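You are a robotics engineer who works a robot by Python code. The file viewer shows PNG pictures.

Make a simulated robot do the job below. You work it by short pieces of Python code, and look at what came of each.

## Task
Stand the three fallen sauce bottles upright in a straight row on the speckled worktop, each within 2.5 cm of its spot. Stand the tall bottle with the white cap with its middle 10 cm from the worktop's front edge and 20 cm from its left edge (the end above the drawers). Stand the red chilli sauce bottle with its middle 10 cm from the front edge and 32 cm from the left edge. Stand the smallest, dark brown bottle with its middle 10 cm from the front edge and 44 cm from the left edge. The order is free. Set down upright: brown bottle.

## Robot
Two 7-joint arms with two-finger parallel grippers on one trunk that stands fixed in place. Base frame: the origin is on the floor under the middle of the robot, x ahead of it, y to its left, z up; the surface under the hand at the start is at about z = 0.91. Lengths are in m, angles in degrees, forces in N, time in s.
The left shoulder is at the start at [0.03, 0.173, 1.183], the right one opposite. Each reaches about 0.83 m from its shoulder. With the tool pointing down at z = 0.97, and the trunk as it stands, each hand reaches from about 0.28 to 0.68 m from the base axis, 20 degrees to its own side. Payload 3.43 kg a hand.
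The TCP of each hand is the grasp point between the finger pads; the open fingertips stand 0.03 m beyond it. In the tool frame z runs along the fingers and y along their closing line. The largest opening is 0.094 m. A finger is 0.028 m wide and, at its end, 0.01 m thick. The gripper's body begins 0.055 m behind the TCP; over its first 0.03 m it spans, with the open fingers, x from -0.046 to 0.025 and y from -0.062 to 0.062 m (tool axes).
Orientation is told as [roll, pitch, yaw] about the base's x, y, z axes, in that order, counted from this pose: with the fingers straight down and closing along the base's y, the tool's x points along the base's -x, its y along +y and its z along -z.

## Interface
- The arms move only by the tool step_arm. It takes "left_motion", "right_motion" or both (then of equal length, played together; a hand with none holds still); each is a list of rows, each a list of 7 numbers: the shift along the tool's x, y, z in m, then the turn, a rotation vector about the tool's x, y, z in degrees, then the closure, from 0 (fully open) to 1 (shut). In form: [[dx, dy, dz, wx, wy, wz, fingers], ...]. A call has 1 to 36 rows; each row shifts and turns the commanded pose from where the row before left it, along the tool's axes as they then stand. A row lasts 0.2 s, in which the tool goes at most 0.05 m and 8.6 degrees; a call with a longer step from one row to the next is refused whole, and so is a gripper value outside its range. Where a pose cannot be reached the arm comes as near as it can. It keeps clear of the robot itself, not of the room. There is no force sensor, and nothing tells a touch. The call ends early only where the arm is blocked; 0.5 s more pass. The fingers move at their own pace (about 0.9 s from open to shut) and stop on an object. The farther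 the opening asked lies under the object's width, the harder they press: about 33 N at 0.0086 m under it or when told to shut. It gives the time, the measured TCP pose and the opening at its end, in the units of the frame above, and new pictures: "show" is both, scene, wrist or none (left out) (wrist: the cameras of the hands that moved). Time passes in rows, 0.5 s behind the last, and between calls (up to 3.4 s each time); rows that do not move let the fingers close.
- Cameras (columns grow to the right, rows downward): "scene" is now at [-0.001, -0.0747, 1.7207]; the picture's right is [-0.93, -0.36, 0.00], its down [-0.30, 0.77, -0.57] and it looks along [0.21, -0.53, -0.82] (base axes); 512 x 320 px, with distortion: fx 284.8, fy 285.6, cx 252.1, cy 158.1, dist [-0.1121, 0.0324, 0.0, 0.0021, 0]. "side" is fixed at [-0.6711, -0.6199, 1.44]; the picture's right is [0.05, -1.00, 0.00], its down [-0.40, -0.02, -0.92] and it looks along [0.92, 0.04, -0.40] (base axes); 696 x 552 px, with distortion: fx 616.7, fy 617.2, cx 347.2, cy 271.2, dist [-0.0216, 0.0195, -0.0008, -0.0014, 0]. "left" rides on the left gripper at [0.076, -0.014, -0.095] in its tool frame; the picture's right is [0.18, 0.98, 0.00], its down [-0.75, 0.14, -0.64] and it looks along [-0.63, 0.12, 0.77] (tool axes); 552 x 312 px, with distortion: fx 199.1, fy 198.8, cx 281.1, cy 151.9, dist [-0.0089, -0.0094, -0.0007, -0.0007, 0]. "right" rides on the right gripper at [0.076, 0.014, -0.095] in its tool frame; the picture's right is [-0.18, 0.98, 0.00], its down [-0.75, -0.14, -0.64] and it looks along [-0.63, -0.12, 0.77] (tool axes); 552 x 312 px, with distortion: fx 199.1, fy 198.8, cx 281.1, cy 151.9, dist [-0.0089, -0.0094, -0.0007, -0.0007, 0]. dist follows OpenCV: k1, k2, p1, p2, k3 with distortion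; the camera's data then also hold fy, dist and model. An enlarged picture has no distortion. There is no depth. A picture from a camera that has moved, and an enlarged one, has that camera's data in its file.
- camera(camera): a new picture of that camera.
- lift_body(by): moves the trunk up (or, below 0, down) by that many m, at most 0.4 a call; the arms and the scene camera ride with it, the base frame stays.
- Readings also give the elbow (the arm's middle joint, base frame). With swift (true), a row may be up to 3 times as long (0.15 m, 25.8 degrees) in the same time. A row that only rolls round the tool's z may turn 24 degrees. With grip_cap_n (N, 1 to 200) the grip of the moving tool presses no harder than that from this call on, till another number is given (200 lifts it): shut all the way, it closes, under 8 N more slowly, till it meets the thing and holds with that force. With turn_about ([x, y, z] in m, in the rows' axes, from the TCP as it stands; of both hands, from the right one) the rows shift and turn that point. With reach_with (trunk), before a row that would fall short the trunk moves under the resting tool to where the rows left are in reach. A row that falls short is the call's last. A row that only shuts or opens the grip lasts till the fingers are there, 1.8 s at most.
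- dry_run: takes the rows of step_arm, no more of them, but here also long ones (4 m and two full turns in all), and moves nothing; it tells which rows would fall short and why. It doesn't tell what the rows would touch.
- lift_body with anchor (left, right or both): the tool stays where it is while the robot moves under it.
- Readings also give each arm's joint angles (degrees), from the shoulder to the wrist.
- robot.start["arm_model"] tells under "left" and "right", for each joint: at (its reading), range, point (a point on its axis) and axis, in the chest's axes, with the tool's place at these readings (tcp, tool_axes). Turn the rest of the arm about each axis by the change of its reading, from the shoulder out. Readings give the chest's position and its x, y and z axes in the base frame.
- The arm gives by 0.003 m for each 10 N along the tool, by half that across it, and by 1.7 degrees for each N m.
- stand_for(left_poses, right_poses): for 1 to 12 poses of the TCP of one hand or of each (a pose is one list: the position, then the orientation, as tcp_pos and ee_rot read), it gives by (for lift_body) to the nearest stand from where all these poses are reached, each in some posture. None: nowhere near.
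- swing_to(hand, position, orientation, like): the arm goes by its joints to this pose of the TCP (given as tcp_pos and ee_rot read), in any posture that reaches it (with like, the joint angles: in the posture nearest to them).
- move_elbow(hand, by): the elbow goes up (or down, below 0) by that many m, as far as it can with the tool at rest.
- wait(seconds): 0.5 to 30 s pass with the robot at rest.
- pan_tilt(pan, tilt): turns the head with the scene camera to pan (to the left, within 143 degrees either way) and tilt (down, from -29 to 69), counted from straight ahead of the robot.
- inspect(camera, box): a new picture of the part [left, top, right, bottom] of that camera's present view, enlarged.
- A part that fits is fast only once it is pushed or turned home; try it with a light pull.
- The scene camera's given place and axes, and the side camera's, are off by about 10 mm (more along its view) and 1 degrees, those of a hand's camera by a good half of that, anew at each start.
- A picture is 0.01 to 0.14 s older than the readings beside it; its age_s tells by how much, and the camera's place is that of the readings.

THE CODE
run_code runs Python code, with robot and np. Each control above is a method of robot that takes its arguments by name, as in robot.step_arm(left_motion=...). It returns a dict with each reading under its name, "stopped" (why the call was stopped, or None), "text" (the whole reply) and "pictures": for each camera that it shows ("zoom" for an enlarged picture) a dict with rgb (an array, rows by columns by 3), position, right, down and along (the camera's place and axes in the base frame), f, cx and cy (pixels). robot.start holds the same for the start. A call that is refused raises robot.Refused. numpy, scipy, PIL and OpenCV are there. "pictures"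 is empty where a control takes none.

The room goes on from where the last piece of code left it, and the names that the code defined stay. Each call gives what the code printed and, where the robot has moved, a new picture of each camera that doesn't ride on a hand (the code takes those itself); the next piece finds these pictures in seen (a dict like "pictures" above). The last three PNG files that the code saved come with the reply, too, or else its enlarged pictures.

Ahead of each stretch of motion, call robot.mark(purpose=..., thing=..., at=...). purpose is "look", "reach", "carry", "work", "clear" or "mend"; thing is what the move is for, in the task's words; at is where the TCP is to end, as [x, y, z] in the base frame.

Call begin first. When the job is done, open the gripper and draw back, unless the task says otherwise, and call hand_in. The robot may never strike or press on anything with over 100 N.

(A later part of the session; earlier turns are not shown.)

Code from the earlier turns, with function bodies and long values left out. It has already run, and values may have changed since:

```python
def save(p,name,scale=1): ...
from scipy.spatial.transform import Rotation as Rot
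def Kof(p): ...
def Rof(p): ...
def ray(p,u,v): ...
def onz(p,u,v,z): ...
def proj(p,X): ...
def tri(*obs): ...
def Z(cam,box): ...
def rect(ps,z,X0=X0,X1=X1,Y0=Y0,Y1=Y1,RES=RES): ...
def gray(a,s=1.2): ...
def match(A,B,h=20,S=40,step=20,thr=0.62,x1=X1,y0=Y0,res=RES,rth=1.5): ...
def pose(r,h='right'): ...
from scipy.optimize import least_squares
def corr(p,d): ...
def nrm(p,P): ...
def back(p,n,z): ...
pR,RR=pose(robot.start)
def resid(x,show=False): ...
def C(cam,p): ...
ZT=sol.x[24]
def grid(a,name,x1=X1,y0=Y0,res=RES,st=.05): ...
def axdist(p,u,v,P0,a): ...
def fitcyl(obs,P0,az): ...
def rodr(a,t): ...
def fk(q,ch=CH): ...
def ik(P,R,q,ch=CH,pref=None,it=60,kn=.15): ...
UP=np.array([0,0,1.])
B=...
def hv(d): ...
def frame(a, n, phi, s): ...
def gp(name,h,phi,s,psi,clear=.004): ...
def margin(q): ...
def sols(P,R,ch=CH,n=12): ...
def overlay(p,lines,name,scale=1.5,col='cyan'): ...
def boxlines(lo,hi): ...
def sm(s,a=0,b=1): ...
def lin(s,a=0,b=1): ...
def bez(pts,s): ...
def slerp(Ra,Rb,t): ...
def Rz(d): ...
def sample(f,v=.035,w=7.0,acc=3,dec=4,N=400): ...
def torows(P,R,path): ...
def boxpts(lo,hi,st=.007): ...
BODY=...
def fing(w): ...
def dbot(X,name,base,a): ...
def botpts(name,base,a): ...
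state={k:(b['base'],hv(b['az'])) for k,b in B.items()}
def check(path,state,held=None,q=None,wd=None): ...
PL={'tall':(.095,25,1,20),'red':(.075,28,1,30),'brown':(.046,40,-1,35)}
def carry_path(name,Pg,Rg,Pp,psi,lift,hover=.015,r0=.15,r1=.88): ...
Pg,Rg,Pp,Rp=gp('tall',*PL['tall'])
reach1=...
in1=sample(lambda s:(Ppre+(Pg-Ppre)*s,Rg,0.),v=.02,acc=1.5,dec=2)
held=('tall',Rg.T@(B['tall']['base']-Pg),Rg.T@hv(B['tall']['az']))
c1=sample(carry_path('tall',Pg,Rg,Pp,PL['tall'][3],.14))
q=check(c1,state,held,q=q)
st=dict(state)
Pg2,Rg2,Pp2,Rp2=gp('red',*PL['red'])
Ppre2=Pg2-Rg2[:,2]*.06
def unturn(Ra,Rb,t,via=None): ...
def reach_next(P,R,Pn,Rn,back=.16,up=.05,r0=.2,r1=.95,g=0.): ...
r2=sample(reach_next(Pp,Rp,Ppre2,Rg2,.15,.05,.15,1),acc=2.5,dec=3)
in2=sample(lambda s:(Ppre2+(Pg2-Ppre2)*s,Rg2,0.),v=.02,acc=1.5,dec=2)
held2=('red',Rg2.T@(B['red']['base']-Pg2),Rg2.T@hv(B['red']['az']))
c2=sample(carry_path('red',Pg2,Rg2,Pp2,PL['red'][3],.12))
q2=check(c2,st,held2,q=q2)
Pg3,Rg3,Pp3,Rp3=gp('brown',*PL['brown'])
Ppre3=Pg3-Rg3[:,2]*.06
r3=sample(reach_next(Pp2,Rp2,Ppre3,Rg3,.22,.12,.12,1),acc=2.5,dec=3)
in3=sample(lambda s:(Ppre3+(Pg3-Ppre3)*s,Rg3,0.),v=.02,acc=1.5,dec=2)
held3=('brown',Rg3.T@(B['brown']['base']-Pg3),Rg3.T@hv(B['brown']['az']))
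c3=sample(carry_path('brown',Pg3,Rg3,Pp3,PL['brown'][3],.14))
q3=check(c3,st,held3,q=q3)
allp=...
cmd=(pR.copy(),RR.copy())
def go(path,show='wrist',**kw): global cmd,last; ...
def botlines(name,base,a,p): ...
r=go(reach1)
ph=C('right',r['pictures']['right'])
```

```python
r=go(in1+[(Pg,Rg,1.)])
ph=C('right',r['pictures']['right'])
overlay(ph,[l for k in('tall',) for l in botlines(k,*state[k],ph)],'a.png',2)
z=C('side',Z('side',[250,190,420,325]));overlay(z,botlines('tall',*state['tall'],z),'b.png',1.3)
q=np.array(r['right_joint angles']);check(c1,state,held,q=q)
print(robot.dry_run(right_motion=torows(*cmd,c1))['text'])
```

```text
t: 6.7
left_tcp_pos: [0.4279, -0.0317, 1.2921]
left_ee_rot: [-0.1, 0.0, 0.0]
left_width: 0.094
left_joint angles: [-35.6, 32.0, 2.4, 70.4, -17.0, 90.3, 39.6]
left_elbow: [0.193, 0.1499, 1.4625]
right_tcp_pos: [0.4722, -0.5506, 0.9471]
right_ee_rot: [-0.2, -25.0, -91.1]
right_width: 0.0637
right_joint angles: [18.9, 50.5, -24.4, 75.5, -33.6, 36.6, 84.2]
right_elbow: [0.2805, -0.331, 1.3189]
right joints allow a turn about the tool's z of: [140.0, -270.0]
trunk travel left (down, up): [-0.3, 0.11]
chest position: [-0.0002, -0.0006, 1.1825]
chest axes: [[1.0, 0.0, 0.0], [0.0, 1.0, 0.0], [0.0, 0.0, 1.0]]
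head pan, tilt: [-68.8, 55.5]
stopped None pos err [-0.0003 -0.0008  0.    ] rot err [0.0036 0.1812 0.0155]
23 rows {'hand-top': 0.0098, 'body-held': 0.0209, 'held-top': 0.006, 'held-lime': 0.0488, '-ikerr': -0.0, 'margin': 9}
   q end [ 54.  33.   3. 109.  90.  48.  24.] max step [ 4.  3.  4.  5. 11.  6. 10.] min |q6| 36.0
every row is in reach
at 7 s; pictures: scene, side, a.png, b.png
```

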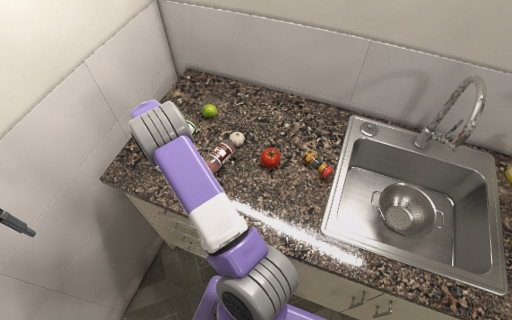

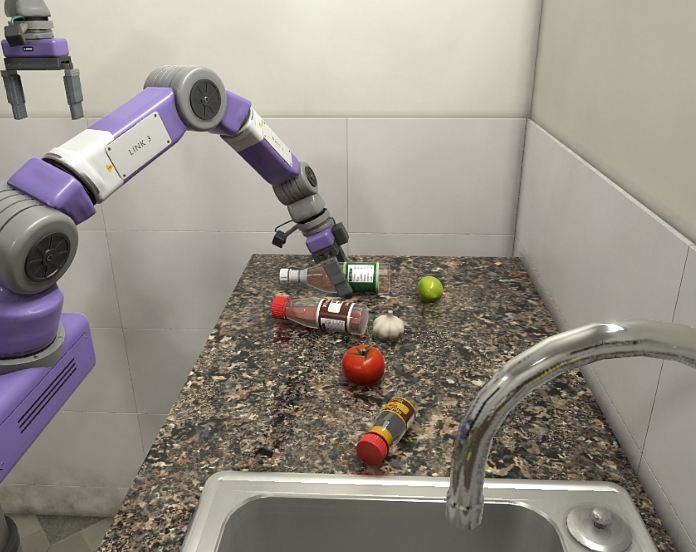

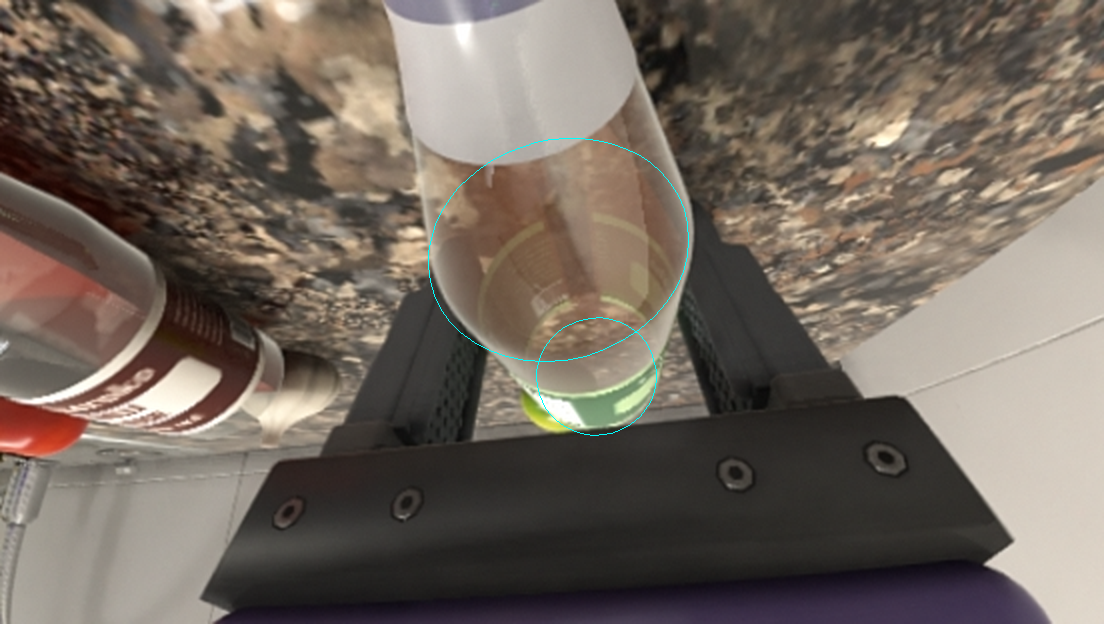

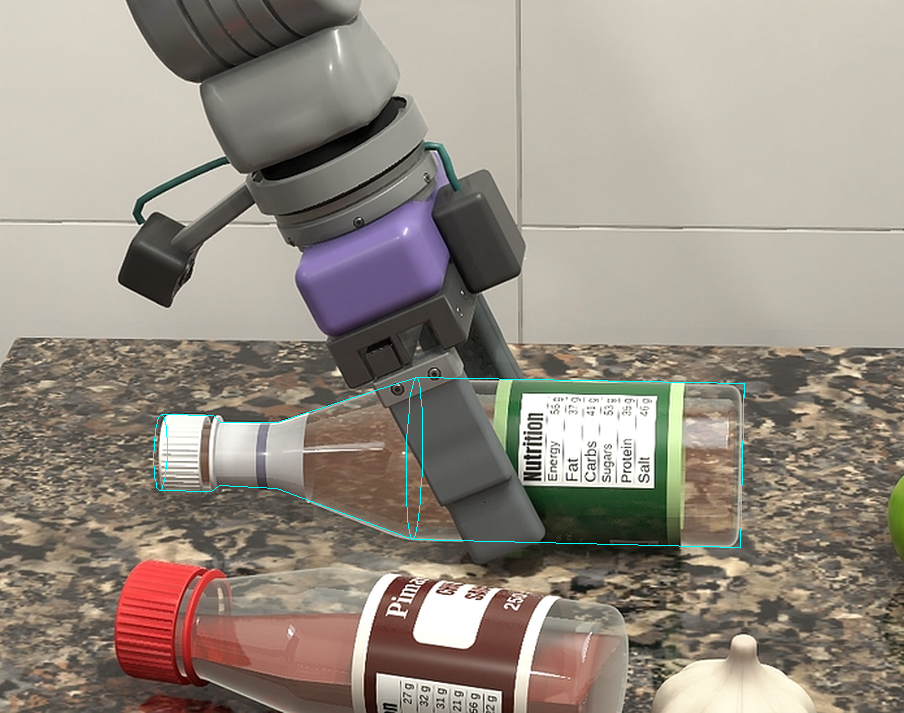

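```python
robot.mark(purpose='carry',thing='tall bottle with the white cap',at=[float(x) for x in Pp])
r=go(c1)
p,R=pose(r);bb,aa=p+R@held[1],R@held[2];print(bb,aa)
zs1=C('side',Z('side',[215,130,405,310]));overlay(zs1,botlines('tall',bb,aa,zs1),'a.png',1.5)
zc1=C('scene',Z('scene',[110,90,240,200]));overlay(zc1,botlines('tall',bb,aa,zc1),'b.png',2)
ph=C('left',robot.camera(camera='left')['pictures']['left']);zl1=C('left',Z('left',[0,0,160,120]));overlay(zl1,botlines('tall',bb,aa,zl1),'c.png',1.8)
```

```text
t: 11.6
left_tcp_pos: [0.4282, -0.0319, 1.292]
left_ee_rot: [-0.1, 0.0, 0.0]
left_width: 0.094
left_joint angles: [-35.6, 32.0, 2.4, 70.4, -17.0, 90.2, 39.6]
left_elbow: [0.193, 0.1499, 1.4625]
right_tcp_pos: [0.465, -0.4312, 1.0229]
right_ee_rot: [0.5, 64.9, -159.7]
right_width: 0.0637
right_joint angles: [70.1, 35.0, 23.9, 108.6, 82.9, 37.8, 24.9]
right_elbow: [0.1153, -0.4408, 1.3461]
right joints allow a turn about the tool's z of: [140.0, -320.0]
trunk travel left (down, up): [-0.3, 0.11]
chest position: [0.0001, -0.0008, 1.1826]
chest axes: [[1.0, 0.0, -0.0003], [0.0, 1.0, 0.0002], [0.0003, -0.0002, 1.0]]
head pan, tilt: [-68.8, 55.5]
stopped None pos err [ 0.0007 -0.0011  0.0001] rot err [-0.2332  0.021  -0.153 ]
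[ 0.4707 -0.4295  0.925 ] [0.0004 0.0041 1.    ]
at 12 s; pictures: scene, side, a.png, b.png, c.png
```

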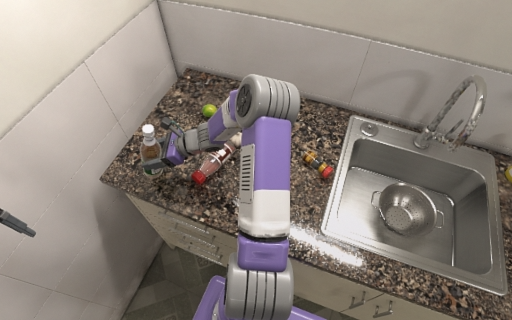

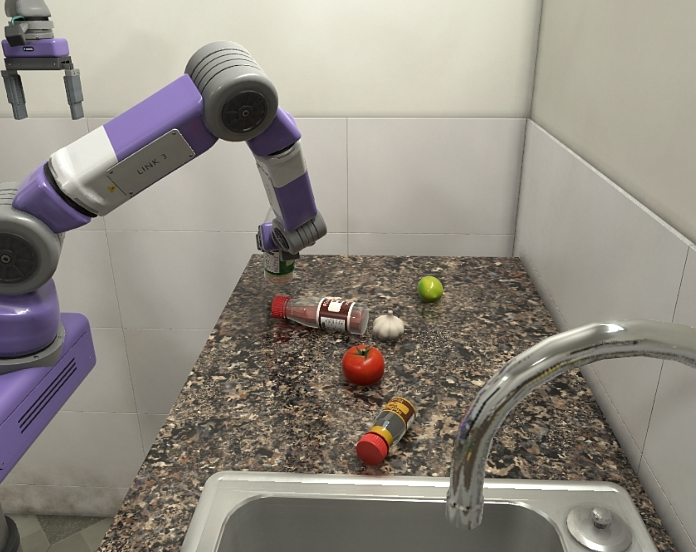

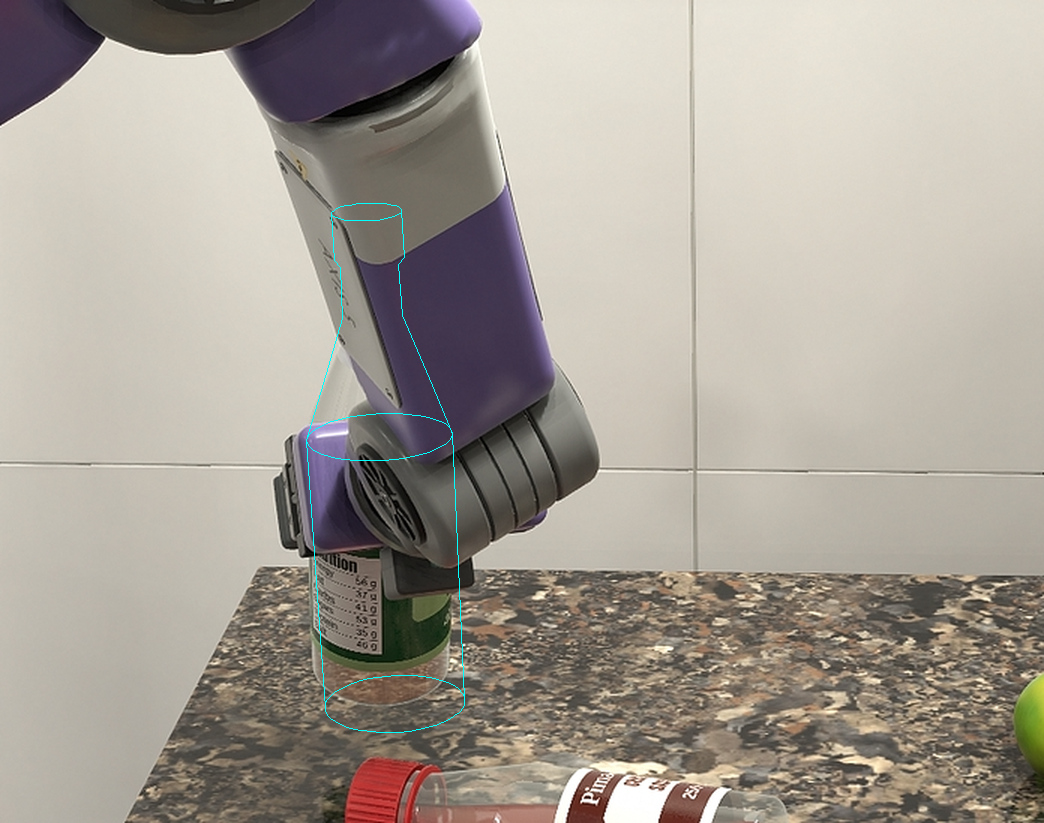

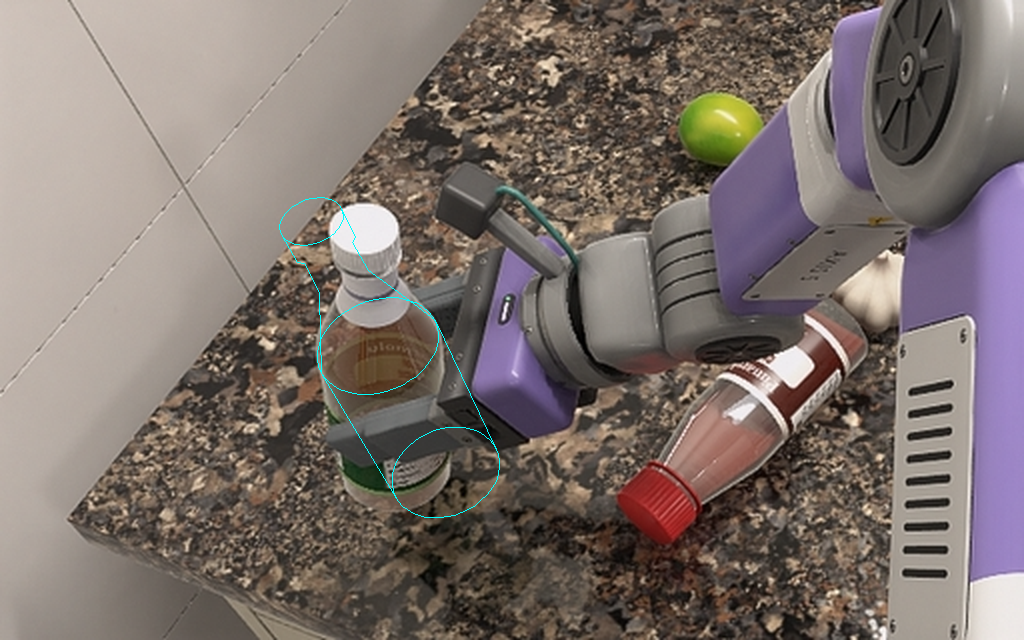

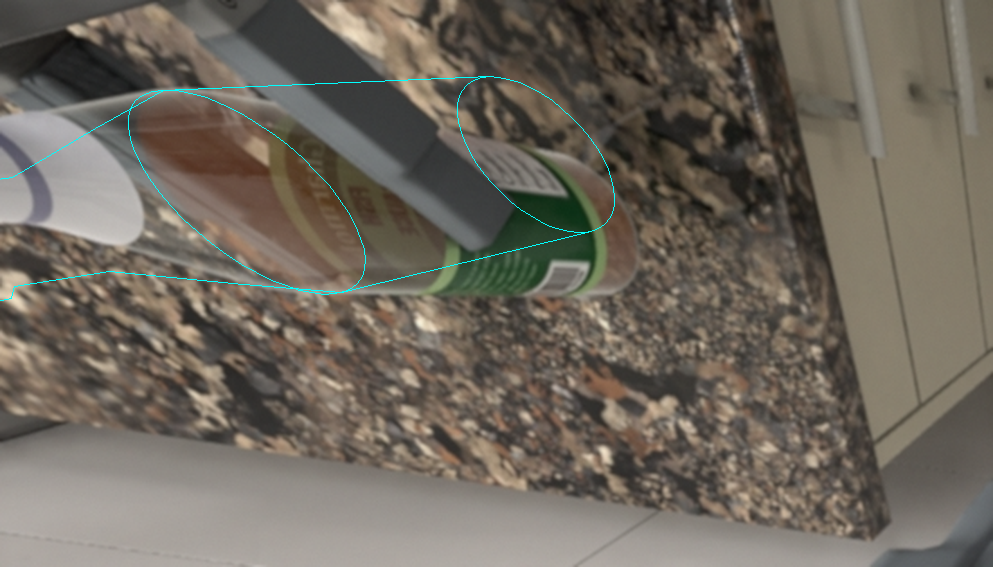

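```python
def fitup(obs,P0,r=None,pts3=[]):
    def ax(x):
        a=np.array([x[2],x[3],1.]);return np.array([x[0],x[1],P0[2]]),a/np.linalg.norm(a)
    def f(x):
        P,a=ax(x);o=[axdist(p,u/s,v/s,P,a)[0]-x[4] for p,s,pts in obs for u,v in pts]
        o+=[axdist(p,u/s,v/s,P,a)[0] for p,s,u,v in pts3]
        if r:o.append((x[4]-r)*.5)
        return o
    s=least_squares(f,np.r_[P0[:2],0,0,r or .03],x_scale=.01);P,a=ax(s.x)
    print('P',P,'a',a,'tilt',np.degrees(np.arccos(a[2])),'az',np.degrees(np.arctan2(a[1],a[0])),'r',s.x[4],'res',np.round(s.fun,4));return P,a
P1,a1=fitup([(zc1,2,[(319,365),(342,485),(451,470)]),(zl1,1.8,[(545,148),(432,293),(585,296)]),(zs1,1.5,[(313,660),(309,560),(450,650)])],np.array([.47,-.43,1.02]),.0315,[(zc1,2,364,229)])
ttop=axdist(zc1,364/2,229/2,P1,a1)[1];base1=P1+a1*(ttop-.2225);print(ttop,base1)
overlay(zs1,botlines('tall',base1,a1,zs1),'a.png',1.5);overlay(zc1,botlines('tall',base1,a1,zc1),'b.png',2)
ph=C('right',last['pictures']['right']);overlay(ph,botlines('tall',base1,a1,ph),'c.png',2)
print('in tool',R.T@(base1-p),R.T@a1,'was',held)
```

```text
P [ 0.4761 -0.4265  1.02  ] a [-0.2235 -0.071   0.9721] tilt 13.561741487682147 az -162.38246638402939 r 0.03084724404944477 res [-0.0003 -0.0004 -0.0006  0.0007  0.0001  0.0005 -0.0002  0.0001 -0.0001
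  0.0001 -0.0003]
0.12781318234341113 [ 0.4972 -0.4198  0.928 ]
in tool [-0.0715 -0.0002  0.0712] [ 0.781  -0.0055 -0.6246] was ('tall', array([-0.0861, -0.    ,  0.0469]), array([ 0.9063, -0.    , -0.4226]))
at 12 s; pictures: a.png, b.png, c.png
```

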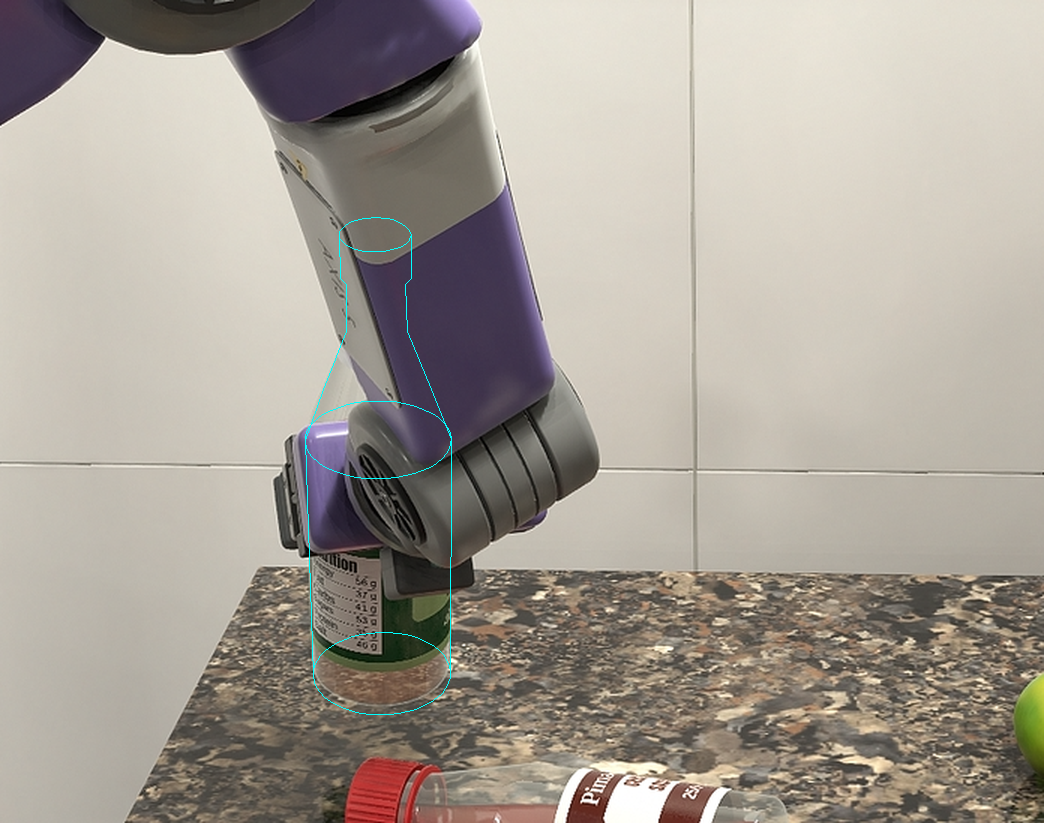

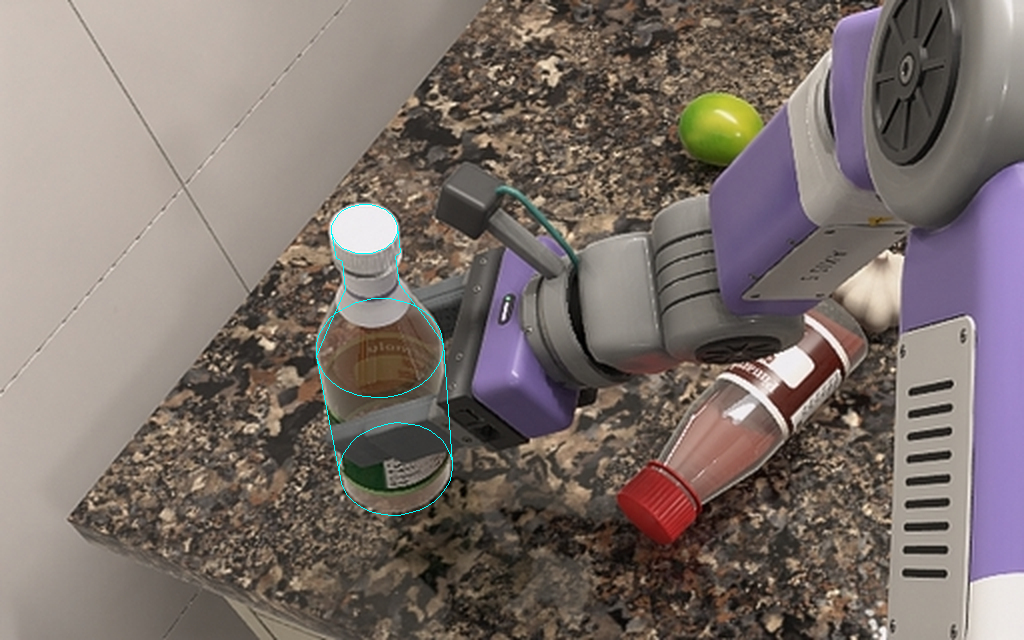

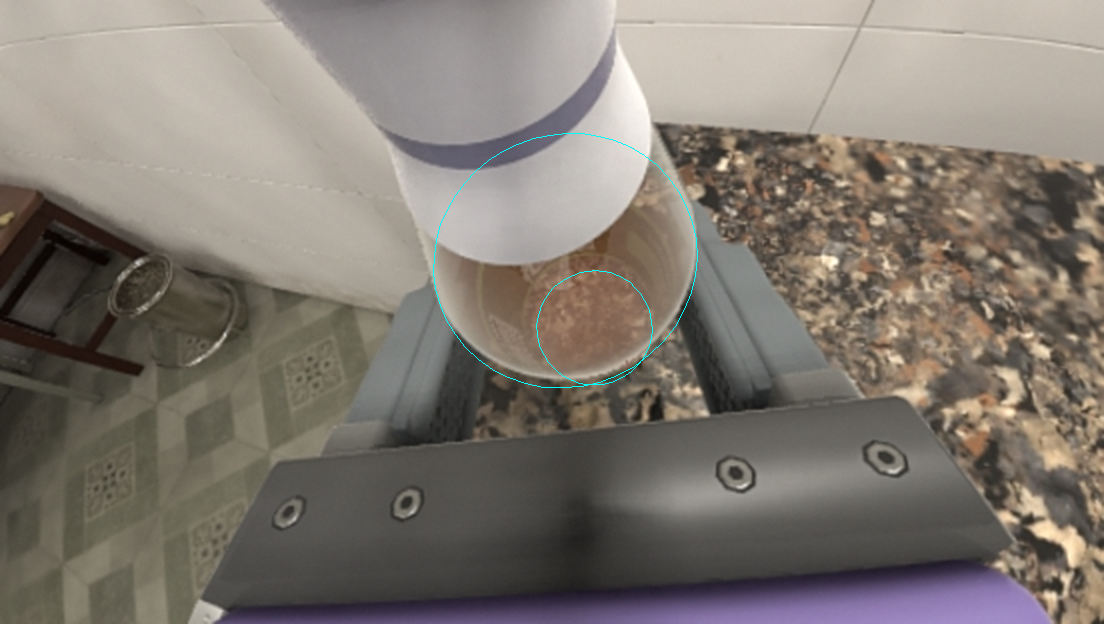

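```python
def setdown(name,base,a,press=.001,hov=.008):
    p,R=pose(last);lb,la=R.T@(base-p),R.T@a
    w=np.cross(a,UP);ang=np.arcsin(np.linalg.norm(w));w/=np.linalg.norm(w)
    Rc=rodr(w,ang)@cmd[1];G=B[name]['goal']-UP*press
    Pc=G-Rc@lb;b0=cmd[0]+cmd[1]@lb;Ra=cmd[1]
    def f(s):
        Rs=slerp(Ra,Rc,sm(s,-.1,.7));b=bez([b0,np.r_[G[:2],b0[2]],np.r_[G[:2],b0[2]],G],s)
        return b-Rs@lb,Rs,1.
    return sample(f,v=.009,w=5,acc=1.5,dec=3),(name,lb,la)
d1,held=setdown('tall',base1+a1*.001,a1)
check(d1,state,held,q=np.array(last['right_joint angles']))
print([float(round(botpts('tall',p_+r_@held[1],r_@held[2])[:,2].min()-ZT,4)) for p_,r_,g in d1])
print(robot.dry_run(right_motion=torows(*cmd,d1))['text'])
robot.mark(purpose='carry',thing='tall bottle with the white cap',at=[float(x) for x in d1[-1][0]])
r=go(d1)
G=B['tall']['goal']
zs1=C('side',Z('side',[225,190,345,305]));overlay(zs1,botlines('tall',G,UP,zs1),'a.png',1.3)
zc1=C('scene',Z('scene',[110,105,210,190]));overlay(zc1,botlines('tall',G,UP,zc1),'b.png',2)
zl1=C('left',Z('left',[0,0,160,120]));overlay(zl1,botlines('tall',G,UP,zl1),'c.png',1.8)
```

```text
7 rows {'body-held': 0.0113, 'held-top': -0.0011, '-ikerr': -0.0, 'margin': 9}
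   q end [ 55.  30.   9. 108.  75.  32.  40.] max step [5. 2. 4. 1. 5. 3. 7.] min |q6| 31.0
[0.0122, 0.014, 0.0153, 0.0122, 0.0048, 0.0003, -0.0011]
every row is in reach
t: 13.3
left_tcp_pos: [0.4281, -0.032, 1.292]
left_ee_rot: [-0.1, 0.0, 0.0]
left_width: 0.094
left_joint angles: [-35.6, 32.0, 2.4, 70.4, -17.0, 90.2, 39.6]
left_elbow: [0.193, 0.1499, 1.4625]
right_tcp_pos: [0.4601, -0.4338, 1.0084]
right_ee_rot: [-1.0, 51.5, -160.6]
right_width: 0.0637
right_joint angles: [61.8, 31.4, 17.4, 107.2, 69.8, 28.9, 42.7]
right_elbow: [0.1328, -0.4194, 1.3651]
right joints allow a turn about the tool's z of: [130.0, -330.0]
trunk travel left (down, up): [-0.3, 0.11]
chest position: [0.0, -0.0008, 1.1826]
chest axes: [[1.0, 0.0, -0.0002], [0.0, 1.0, 0.0002], [0.0002, -0.0002, 1.0]]
head pan, tilt: [-68.8, 55.5]
stopped None pos err [ 0.0002 -0.0009  0.0001] rot err [ 0.0789 -0.0294  0.2484]
at 13 s; pictures: scene, side, a.png, b.png, c.png
```

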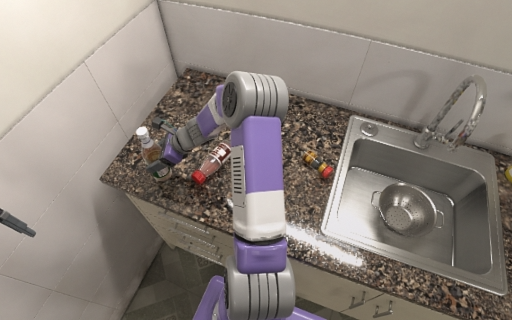

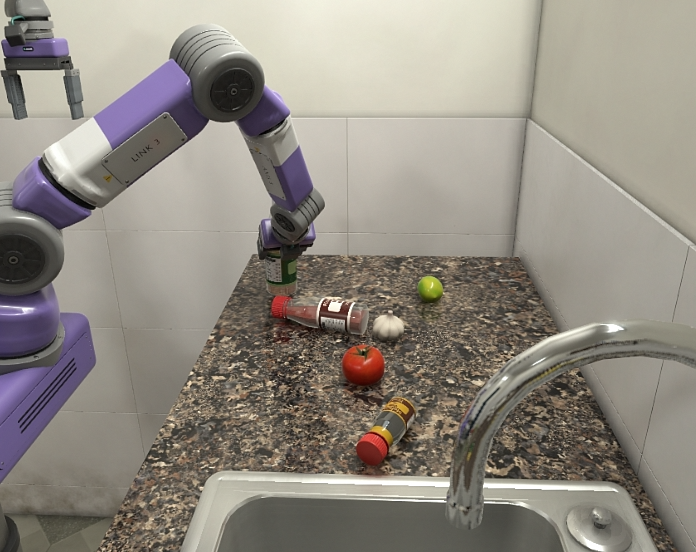

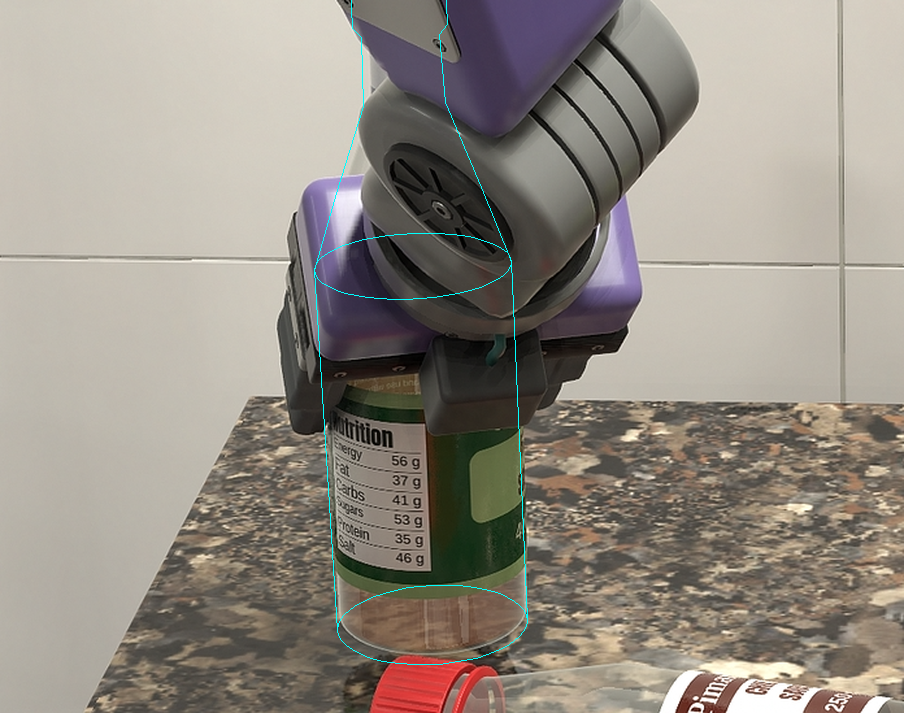

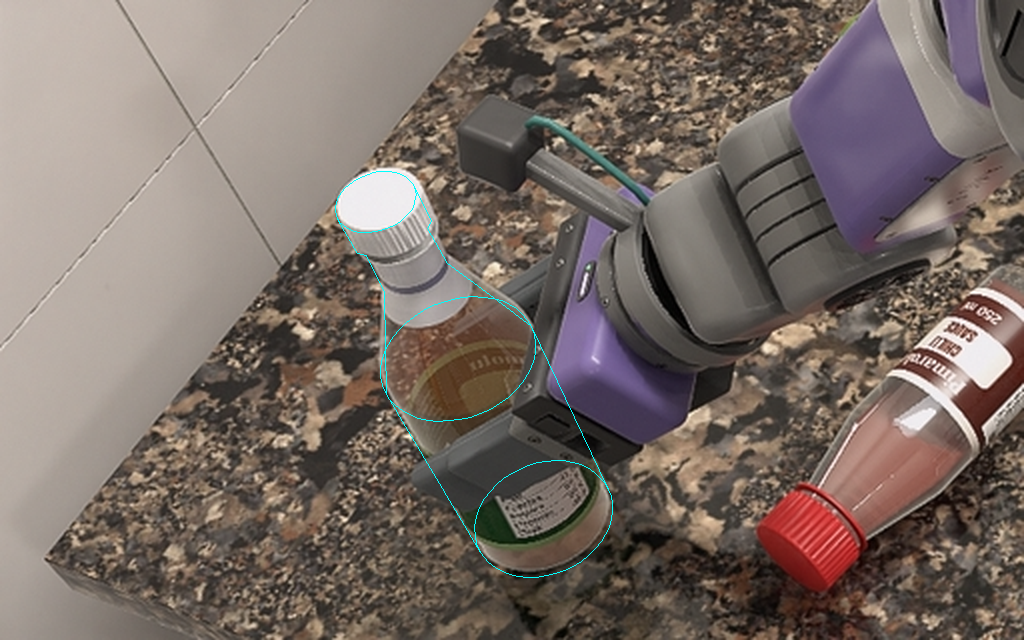

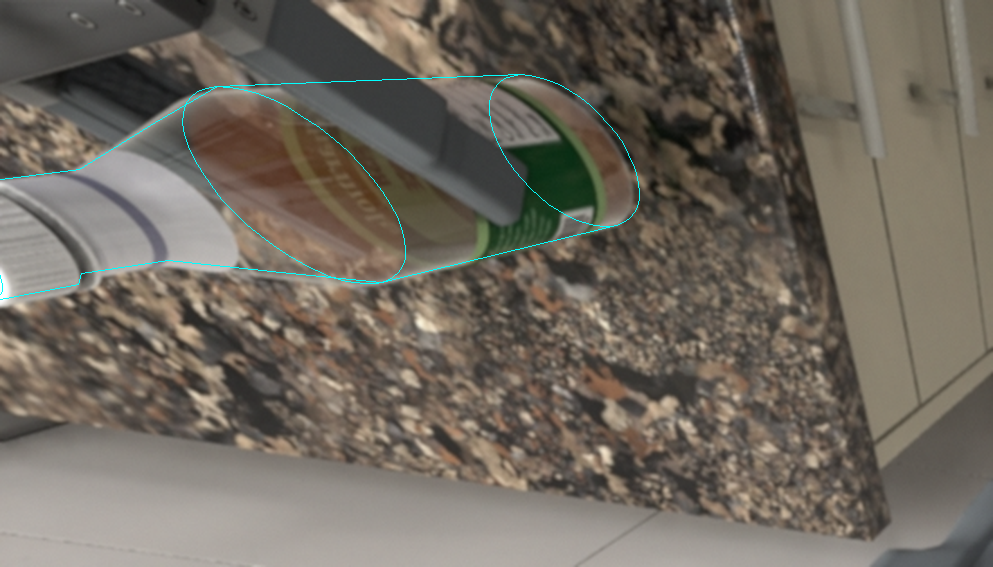

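```python
state['tall']=(B['tall']['goal'],UP)
PL['red']=(.067,28,1,30)
Pg2,Rg2,Pp2,Rp2=gp('red',*PL['red']);Ppre2=Pg2-Rg2[:,2]*.06
P_,R_=cmd
bk=-R_[:,2]*.6-hv(20)*.45;bk/=np.linalg.norm(bk)
r2=sample(lambda s:(bez([P_,P_+bk*.16,Ppre2-Rg2[:,2]*.05,Ppre2],s),slerp(R_,Rg2,sm(s,.15,1)),0.),acc=2.5,dec=3)
q=check(r2,state,q=np.array(last['right_joint angles']))
in2=sample(lambda s:(Ppre2+(Pg2-Ppre2)*s,Rg2,0.),v=.02,acc=1.5,dec=2);q=check(in2,state,q=q)
print([float(round(dbot(p_+np.vstack([BODY,fing(.094)])@r_.T,'tall',*state['tall']),3)) for p_,r_,g in r2])
dr=robot.dry_run(right_motion=torows(*cmd,r2+in2))['text'];print(dr)
if 'every row' in dr:
    robot.mark(purpose='clear',thing='tall bottle with the white cap',at=[float(x) for x in P_])
    r=go([(P_,R_,0.)],show='none')
    robot.mark(purpose='reach',thing='red chilli sauce bottle',at=[float(x) for x in Pg2])
    r=go(r2)
    ph=C('right',r['pictures']['right'])
    overlay(ph,[l for k in('red',) for l in botlines(k,*state[k],ph)],'a.png',2)
    zl1=C('left',Z('left',[0,0,160,120]));overlay(zl1,botlines('tall',*state['tall'],zl1),'c.png',1.5)
```

```text
19 rows {'hand-top': 0.057, 'hand-tall': 0.0149, 'hand-red': 0.0287, '-ikerr': -0.0, 'margin': 9}
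   q end [-12.  41. -63. 114. -16.  20.  85.] max step [7. 5. 6. 2. 9. 5. 5.] min |q6| 20.0
5 rows {'hand-top': 0.004, 'hand-tall': 0.052, 'hand-red': 0.02, '-ikerr': -0.0, 'margin': 9}
   q end [ -3.  50. -61. 110.   1.  13.  70.] max step [3. 2. 1. 1. 4. 2. 3.] min |q6| 13.0
[0.015, 0.015, 0.028, 0.048, 0.059, 0.066, 0.071, 0.075, 0.076, 0.069, 0.062, 0.058, 0.056, 0.057, 0.06, 0.064, 0.062, 0.059, 0.058]
every row is in reach
t: 14.1
left_tcp_pos: [0.4279, -0.0318, 1.292]
left_ee_rot: [-0.1, 0.0, 0.0]
left_width: 0.094
left_joint angles: [-35.6, 32.0, 2.4, 70.4, -17.0, 90.2, 39.6]
left_elbow: [0.193, 0.1499, 1.4625]
right_tcp_pos: [0.4601, -0.4327, 1.0092]
right_ee_rot: [-1.0, 51.5, -160.6]
right_width: 0.0938
right_joint angles: [61.9, 31.4, 17.5, 107.4, 70.0, 28.8, 42.5]
right_elbow: [0.1328, -0.4194, 1.3651]
right joints allow a turn about the tool's z of: [130.0, -330.0]
trunk travel left (down, up): [-0.3, 0.11]
chest position: [-0.0002, -0.0007, 1.1827]
chest axes: [[1.0, 0.0, 0.0], [0.0, 1.0, 0.0], [0.0, 0.0, 1.0]]
head pan, tilt: [-68.8, 55.5]
stopped None pos err [0.0002 0.0002 0.0009] rot err [ 0.0789 -0.0294  0.2484]
t: 18.2
left_tcp_pos: [0.4279, -0.0318, 1.2921]
left_ee_rot: [-0.1, 0.0, 0.0]
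left_width: 0.094
left_joint angles: [-35.6, 32.0, 2.4, 70.3, -17.0, 90.4, 39.6]
left_elbow: [0.1953, 0.149, 1.4617]
right_tcp_pos: [0.3232, -0.5082, 1.0]
right_ee_rot: [-0.1, -28.1, -104.8]
right_width: 0.0938
right_joint angles: [12.1, 27.0, -28.8, 113.7, -60.7, 33.9, 120.2]
right_elbow: [0.1956, -0.317, 1.423]
right joints allow a turn about the tool's z of: [160.0, -300.0]
trunk travel left (down, up): [-0.3, 0.11]
chest position: [-0.0001, -0.0007, 1.1821]
chest axes: [[1.0, 0.0, -0.0001], [0.0, 1.0, 0.0001], [0.0001, -0.0001, 1.0]]
head pan, tilt: [-68.8, 55.5]
stopped None pos err [ 0.0003 -0.0015 -0.    ] rot err [-0.0739  0.111   0.153 ]
at 18 s; pictures: scene, side, a.png, c.png
```

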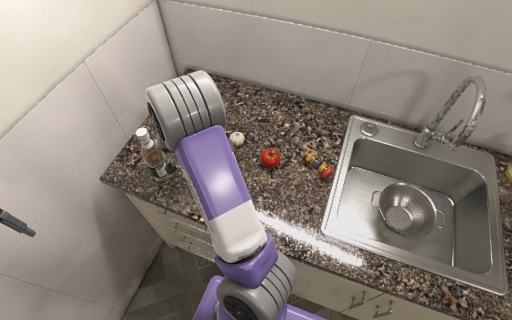

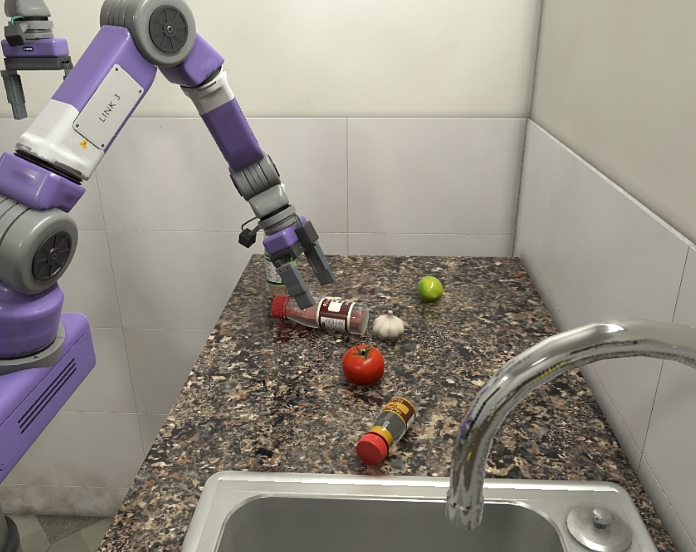

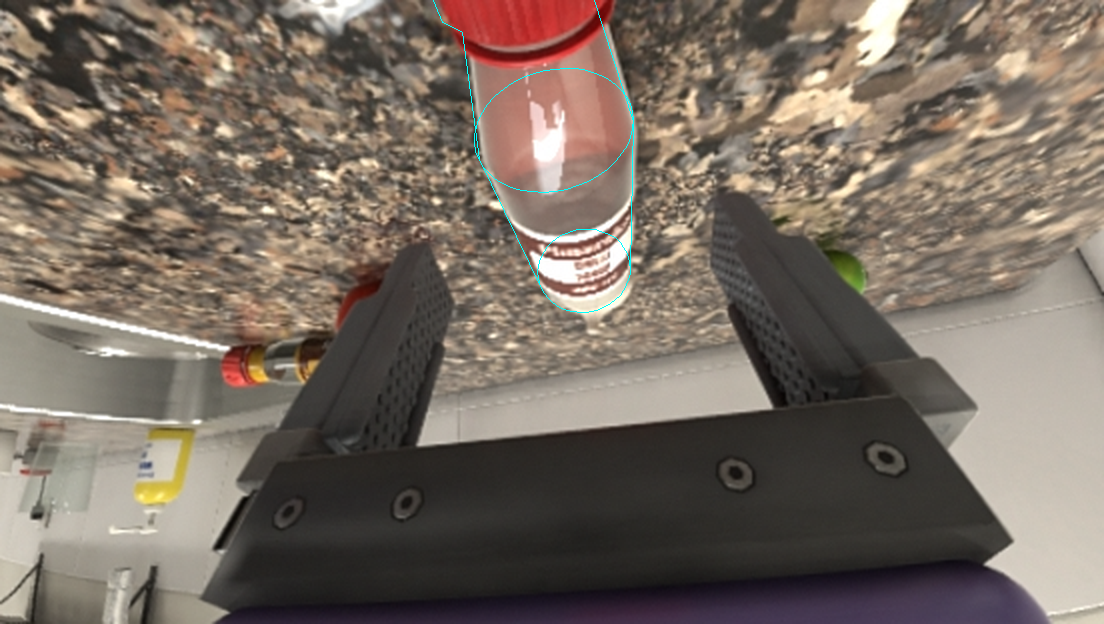

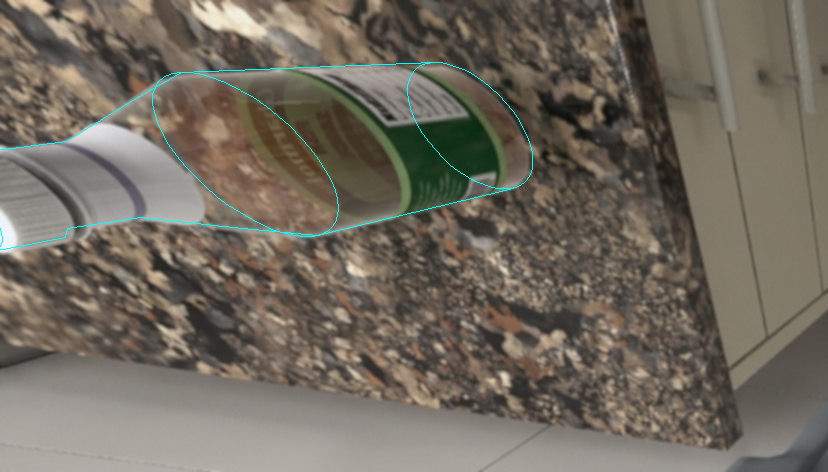

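```python
held2=('red',Rg2.T@(B['red']['base']-Pg2),Rg2.T@hv(B['red']['az']))
c2=sample(carry_path('red',Pg2,Rg2,Pp2,PL['red'][3],.12,hover=.018))
q=check(in2,state,q=np.array(last['right_joint angles']));q=check(c2,state,held2,q=q)
dr=robot.dry_run(right_motion=torows(*cmd,in2+c2))['text'];print(dr)
if 'every row' in dr:
    r=go(in2+[(Pg2,Rg2,1.)])
    z=C('side',Z('side',[250,235,420,360]));overlay(z,botlines('red',*state['red'],z),'b.png',1.3)
    print(robot.dry_run(right_motion=torows(*cmd,c2))['text'])
```

```text
5 rows {'hand-top': 0.004, 'hand-tall': 0.052, 'hand-red': 0.02, '-ikerr': -0.0, 'margin': 9}
   q end [  5.  42. -48. 110. -41.  17. 106.] max step [1. 4. 4. 1. 6. 4. 5.] min |q6| 17.0
21 rows {'hand-top': 0.0097, 'hand-tall': 0.0514, 'body-held': 0.0235, 'held-top': 0.0058, 'held-garlic': 0.0166, 'held-tall': 0.0594, '-ikerr': -0.0, 'margin': 9}
   q end [ 57.  30. -12. 115.  74.  63.  19.] max step [6. 5. 4. 2. 7. 6. 6.] min |q6| 17.0
every row is in reach
t: 20.8
left_tcp_pos: [0.4279, -0.0317, 1.2921]
left_ee_rot: [-0.1, 0.0, 0.0]
left_width: 0.094
left_joint angles: [-35.6, 32.0, 2.4, 70.3, -17.0, 90.4, 39.6]
left_elbow: [0.1953, 0.149, 1.4617]
right_tcp_pos: [0.3162, -0.5358, 0.9459]
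right_ee_rot: [-0.1, -28.0, -104.9]
right_width: 0.056
right_joint angles: [17.0, 36.3, -31.2, 109.7, -63.2, 25.3, 123.0]
right_elbow: [0.2312, -0.3288, 1.3813]
right joints allow a turn about the tool's z of: [160.0, -300.0]
trunk travel left (down, up): [-0.3, 0.11]
chest position: [-0.0002, -0.0006, 1.1821]
chest axes: [[1.0, 0.0, 0.0], [0.0, 1.0, 0.0], [0.0, 0.0, 1.0]]
head pan, tilt: [-68.8, 55.5]
stopped None pos err [ 0.0006 -0.0019 -0.0011] rot err [0.0228 0.0853 0.0531]
every row is in reach
at 21 s; pictures: scene, side, b.png
```

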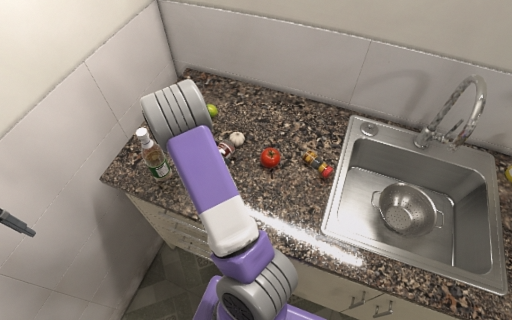

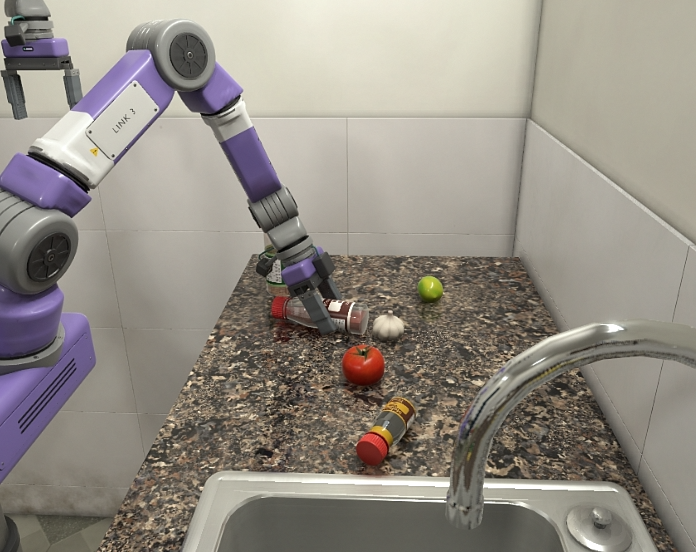

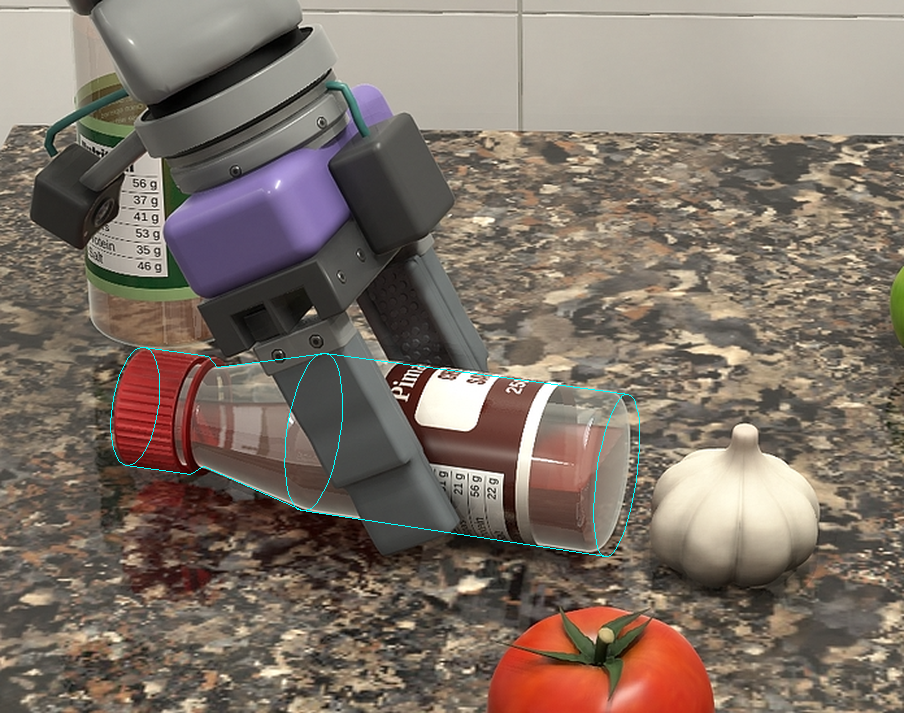

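```python
robot.mark(purpose='carry',thing='red chilli sauce bottle',at=[float(x) for x in Pp2])
p,R=pose(last);held2=('red',R.T@(B['red']['base']-p),R.T@hv(B['red']['az']))
r=go(c2)
p,R=pose(r);bb,aa=p+R@held2[1],R@held2[2];print(bb,aa)
zs1=C('side',Z('side',[205,200,355,340]));overlay(zs1,botlines('red',bb,aa,zs1),'a.png',1.5)
zc1=C('scene',Z('scene',[150,120,250,205]));overlay(zc1,botlines('red',bb,aa,zc1),'b.png',2)
ph=C('right',r['pictures']['right']);overlay(ph,botlines('red',bb,aa,ph),'c.png',2)
```

```text
t: 25.4
left_tcp_pos: [0.428, -0.0318, 1.2921]
left_ee_rot: [-0.1, 0.0, 0.0]
left_width: 0.094
left_joint angles: [-35.6, 32.0, 2.4, 70.4, -17.0, 90.3, 39.6]
left_elbow: [0.1942, 0.1531, 1.463]
right_tcp_pos: [0.3399, -0.4348, 1.0002]
right_ee_rot: [-0.2, 61.7, -150.1]
right_width: 0.056
right_joint angles: [71.8, 29.9, 6.2, 115.1, 68.2, 55.7, 22.0]
right_elbow: [0.0948, -0.4334, 1.367]
right joints allow a turn about the tool's z of: [150.0, -300.0]
trunk travel left (down, up): [-0.3, 0.11]
chest position: [-0.0001, -0.0007, 1.1824]
chest axes: [[1.0, 0.0, -0.0001], [0.0, 1.0, 0.0001], [0.0001, -0.0001, 1.0]]
head pan, tilt: [-68.8, 55.5]
stopped None pos err [-0.0014 -0.0018 -0.0001] rot err [-0.068   0.307   0.0763]
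[ 0.3467 -0.4295  0.9295] [0.0058 0.0004 1.    ]
at 25 s; pictures: scene, side, a.png, b.png, c.png
```

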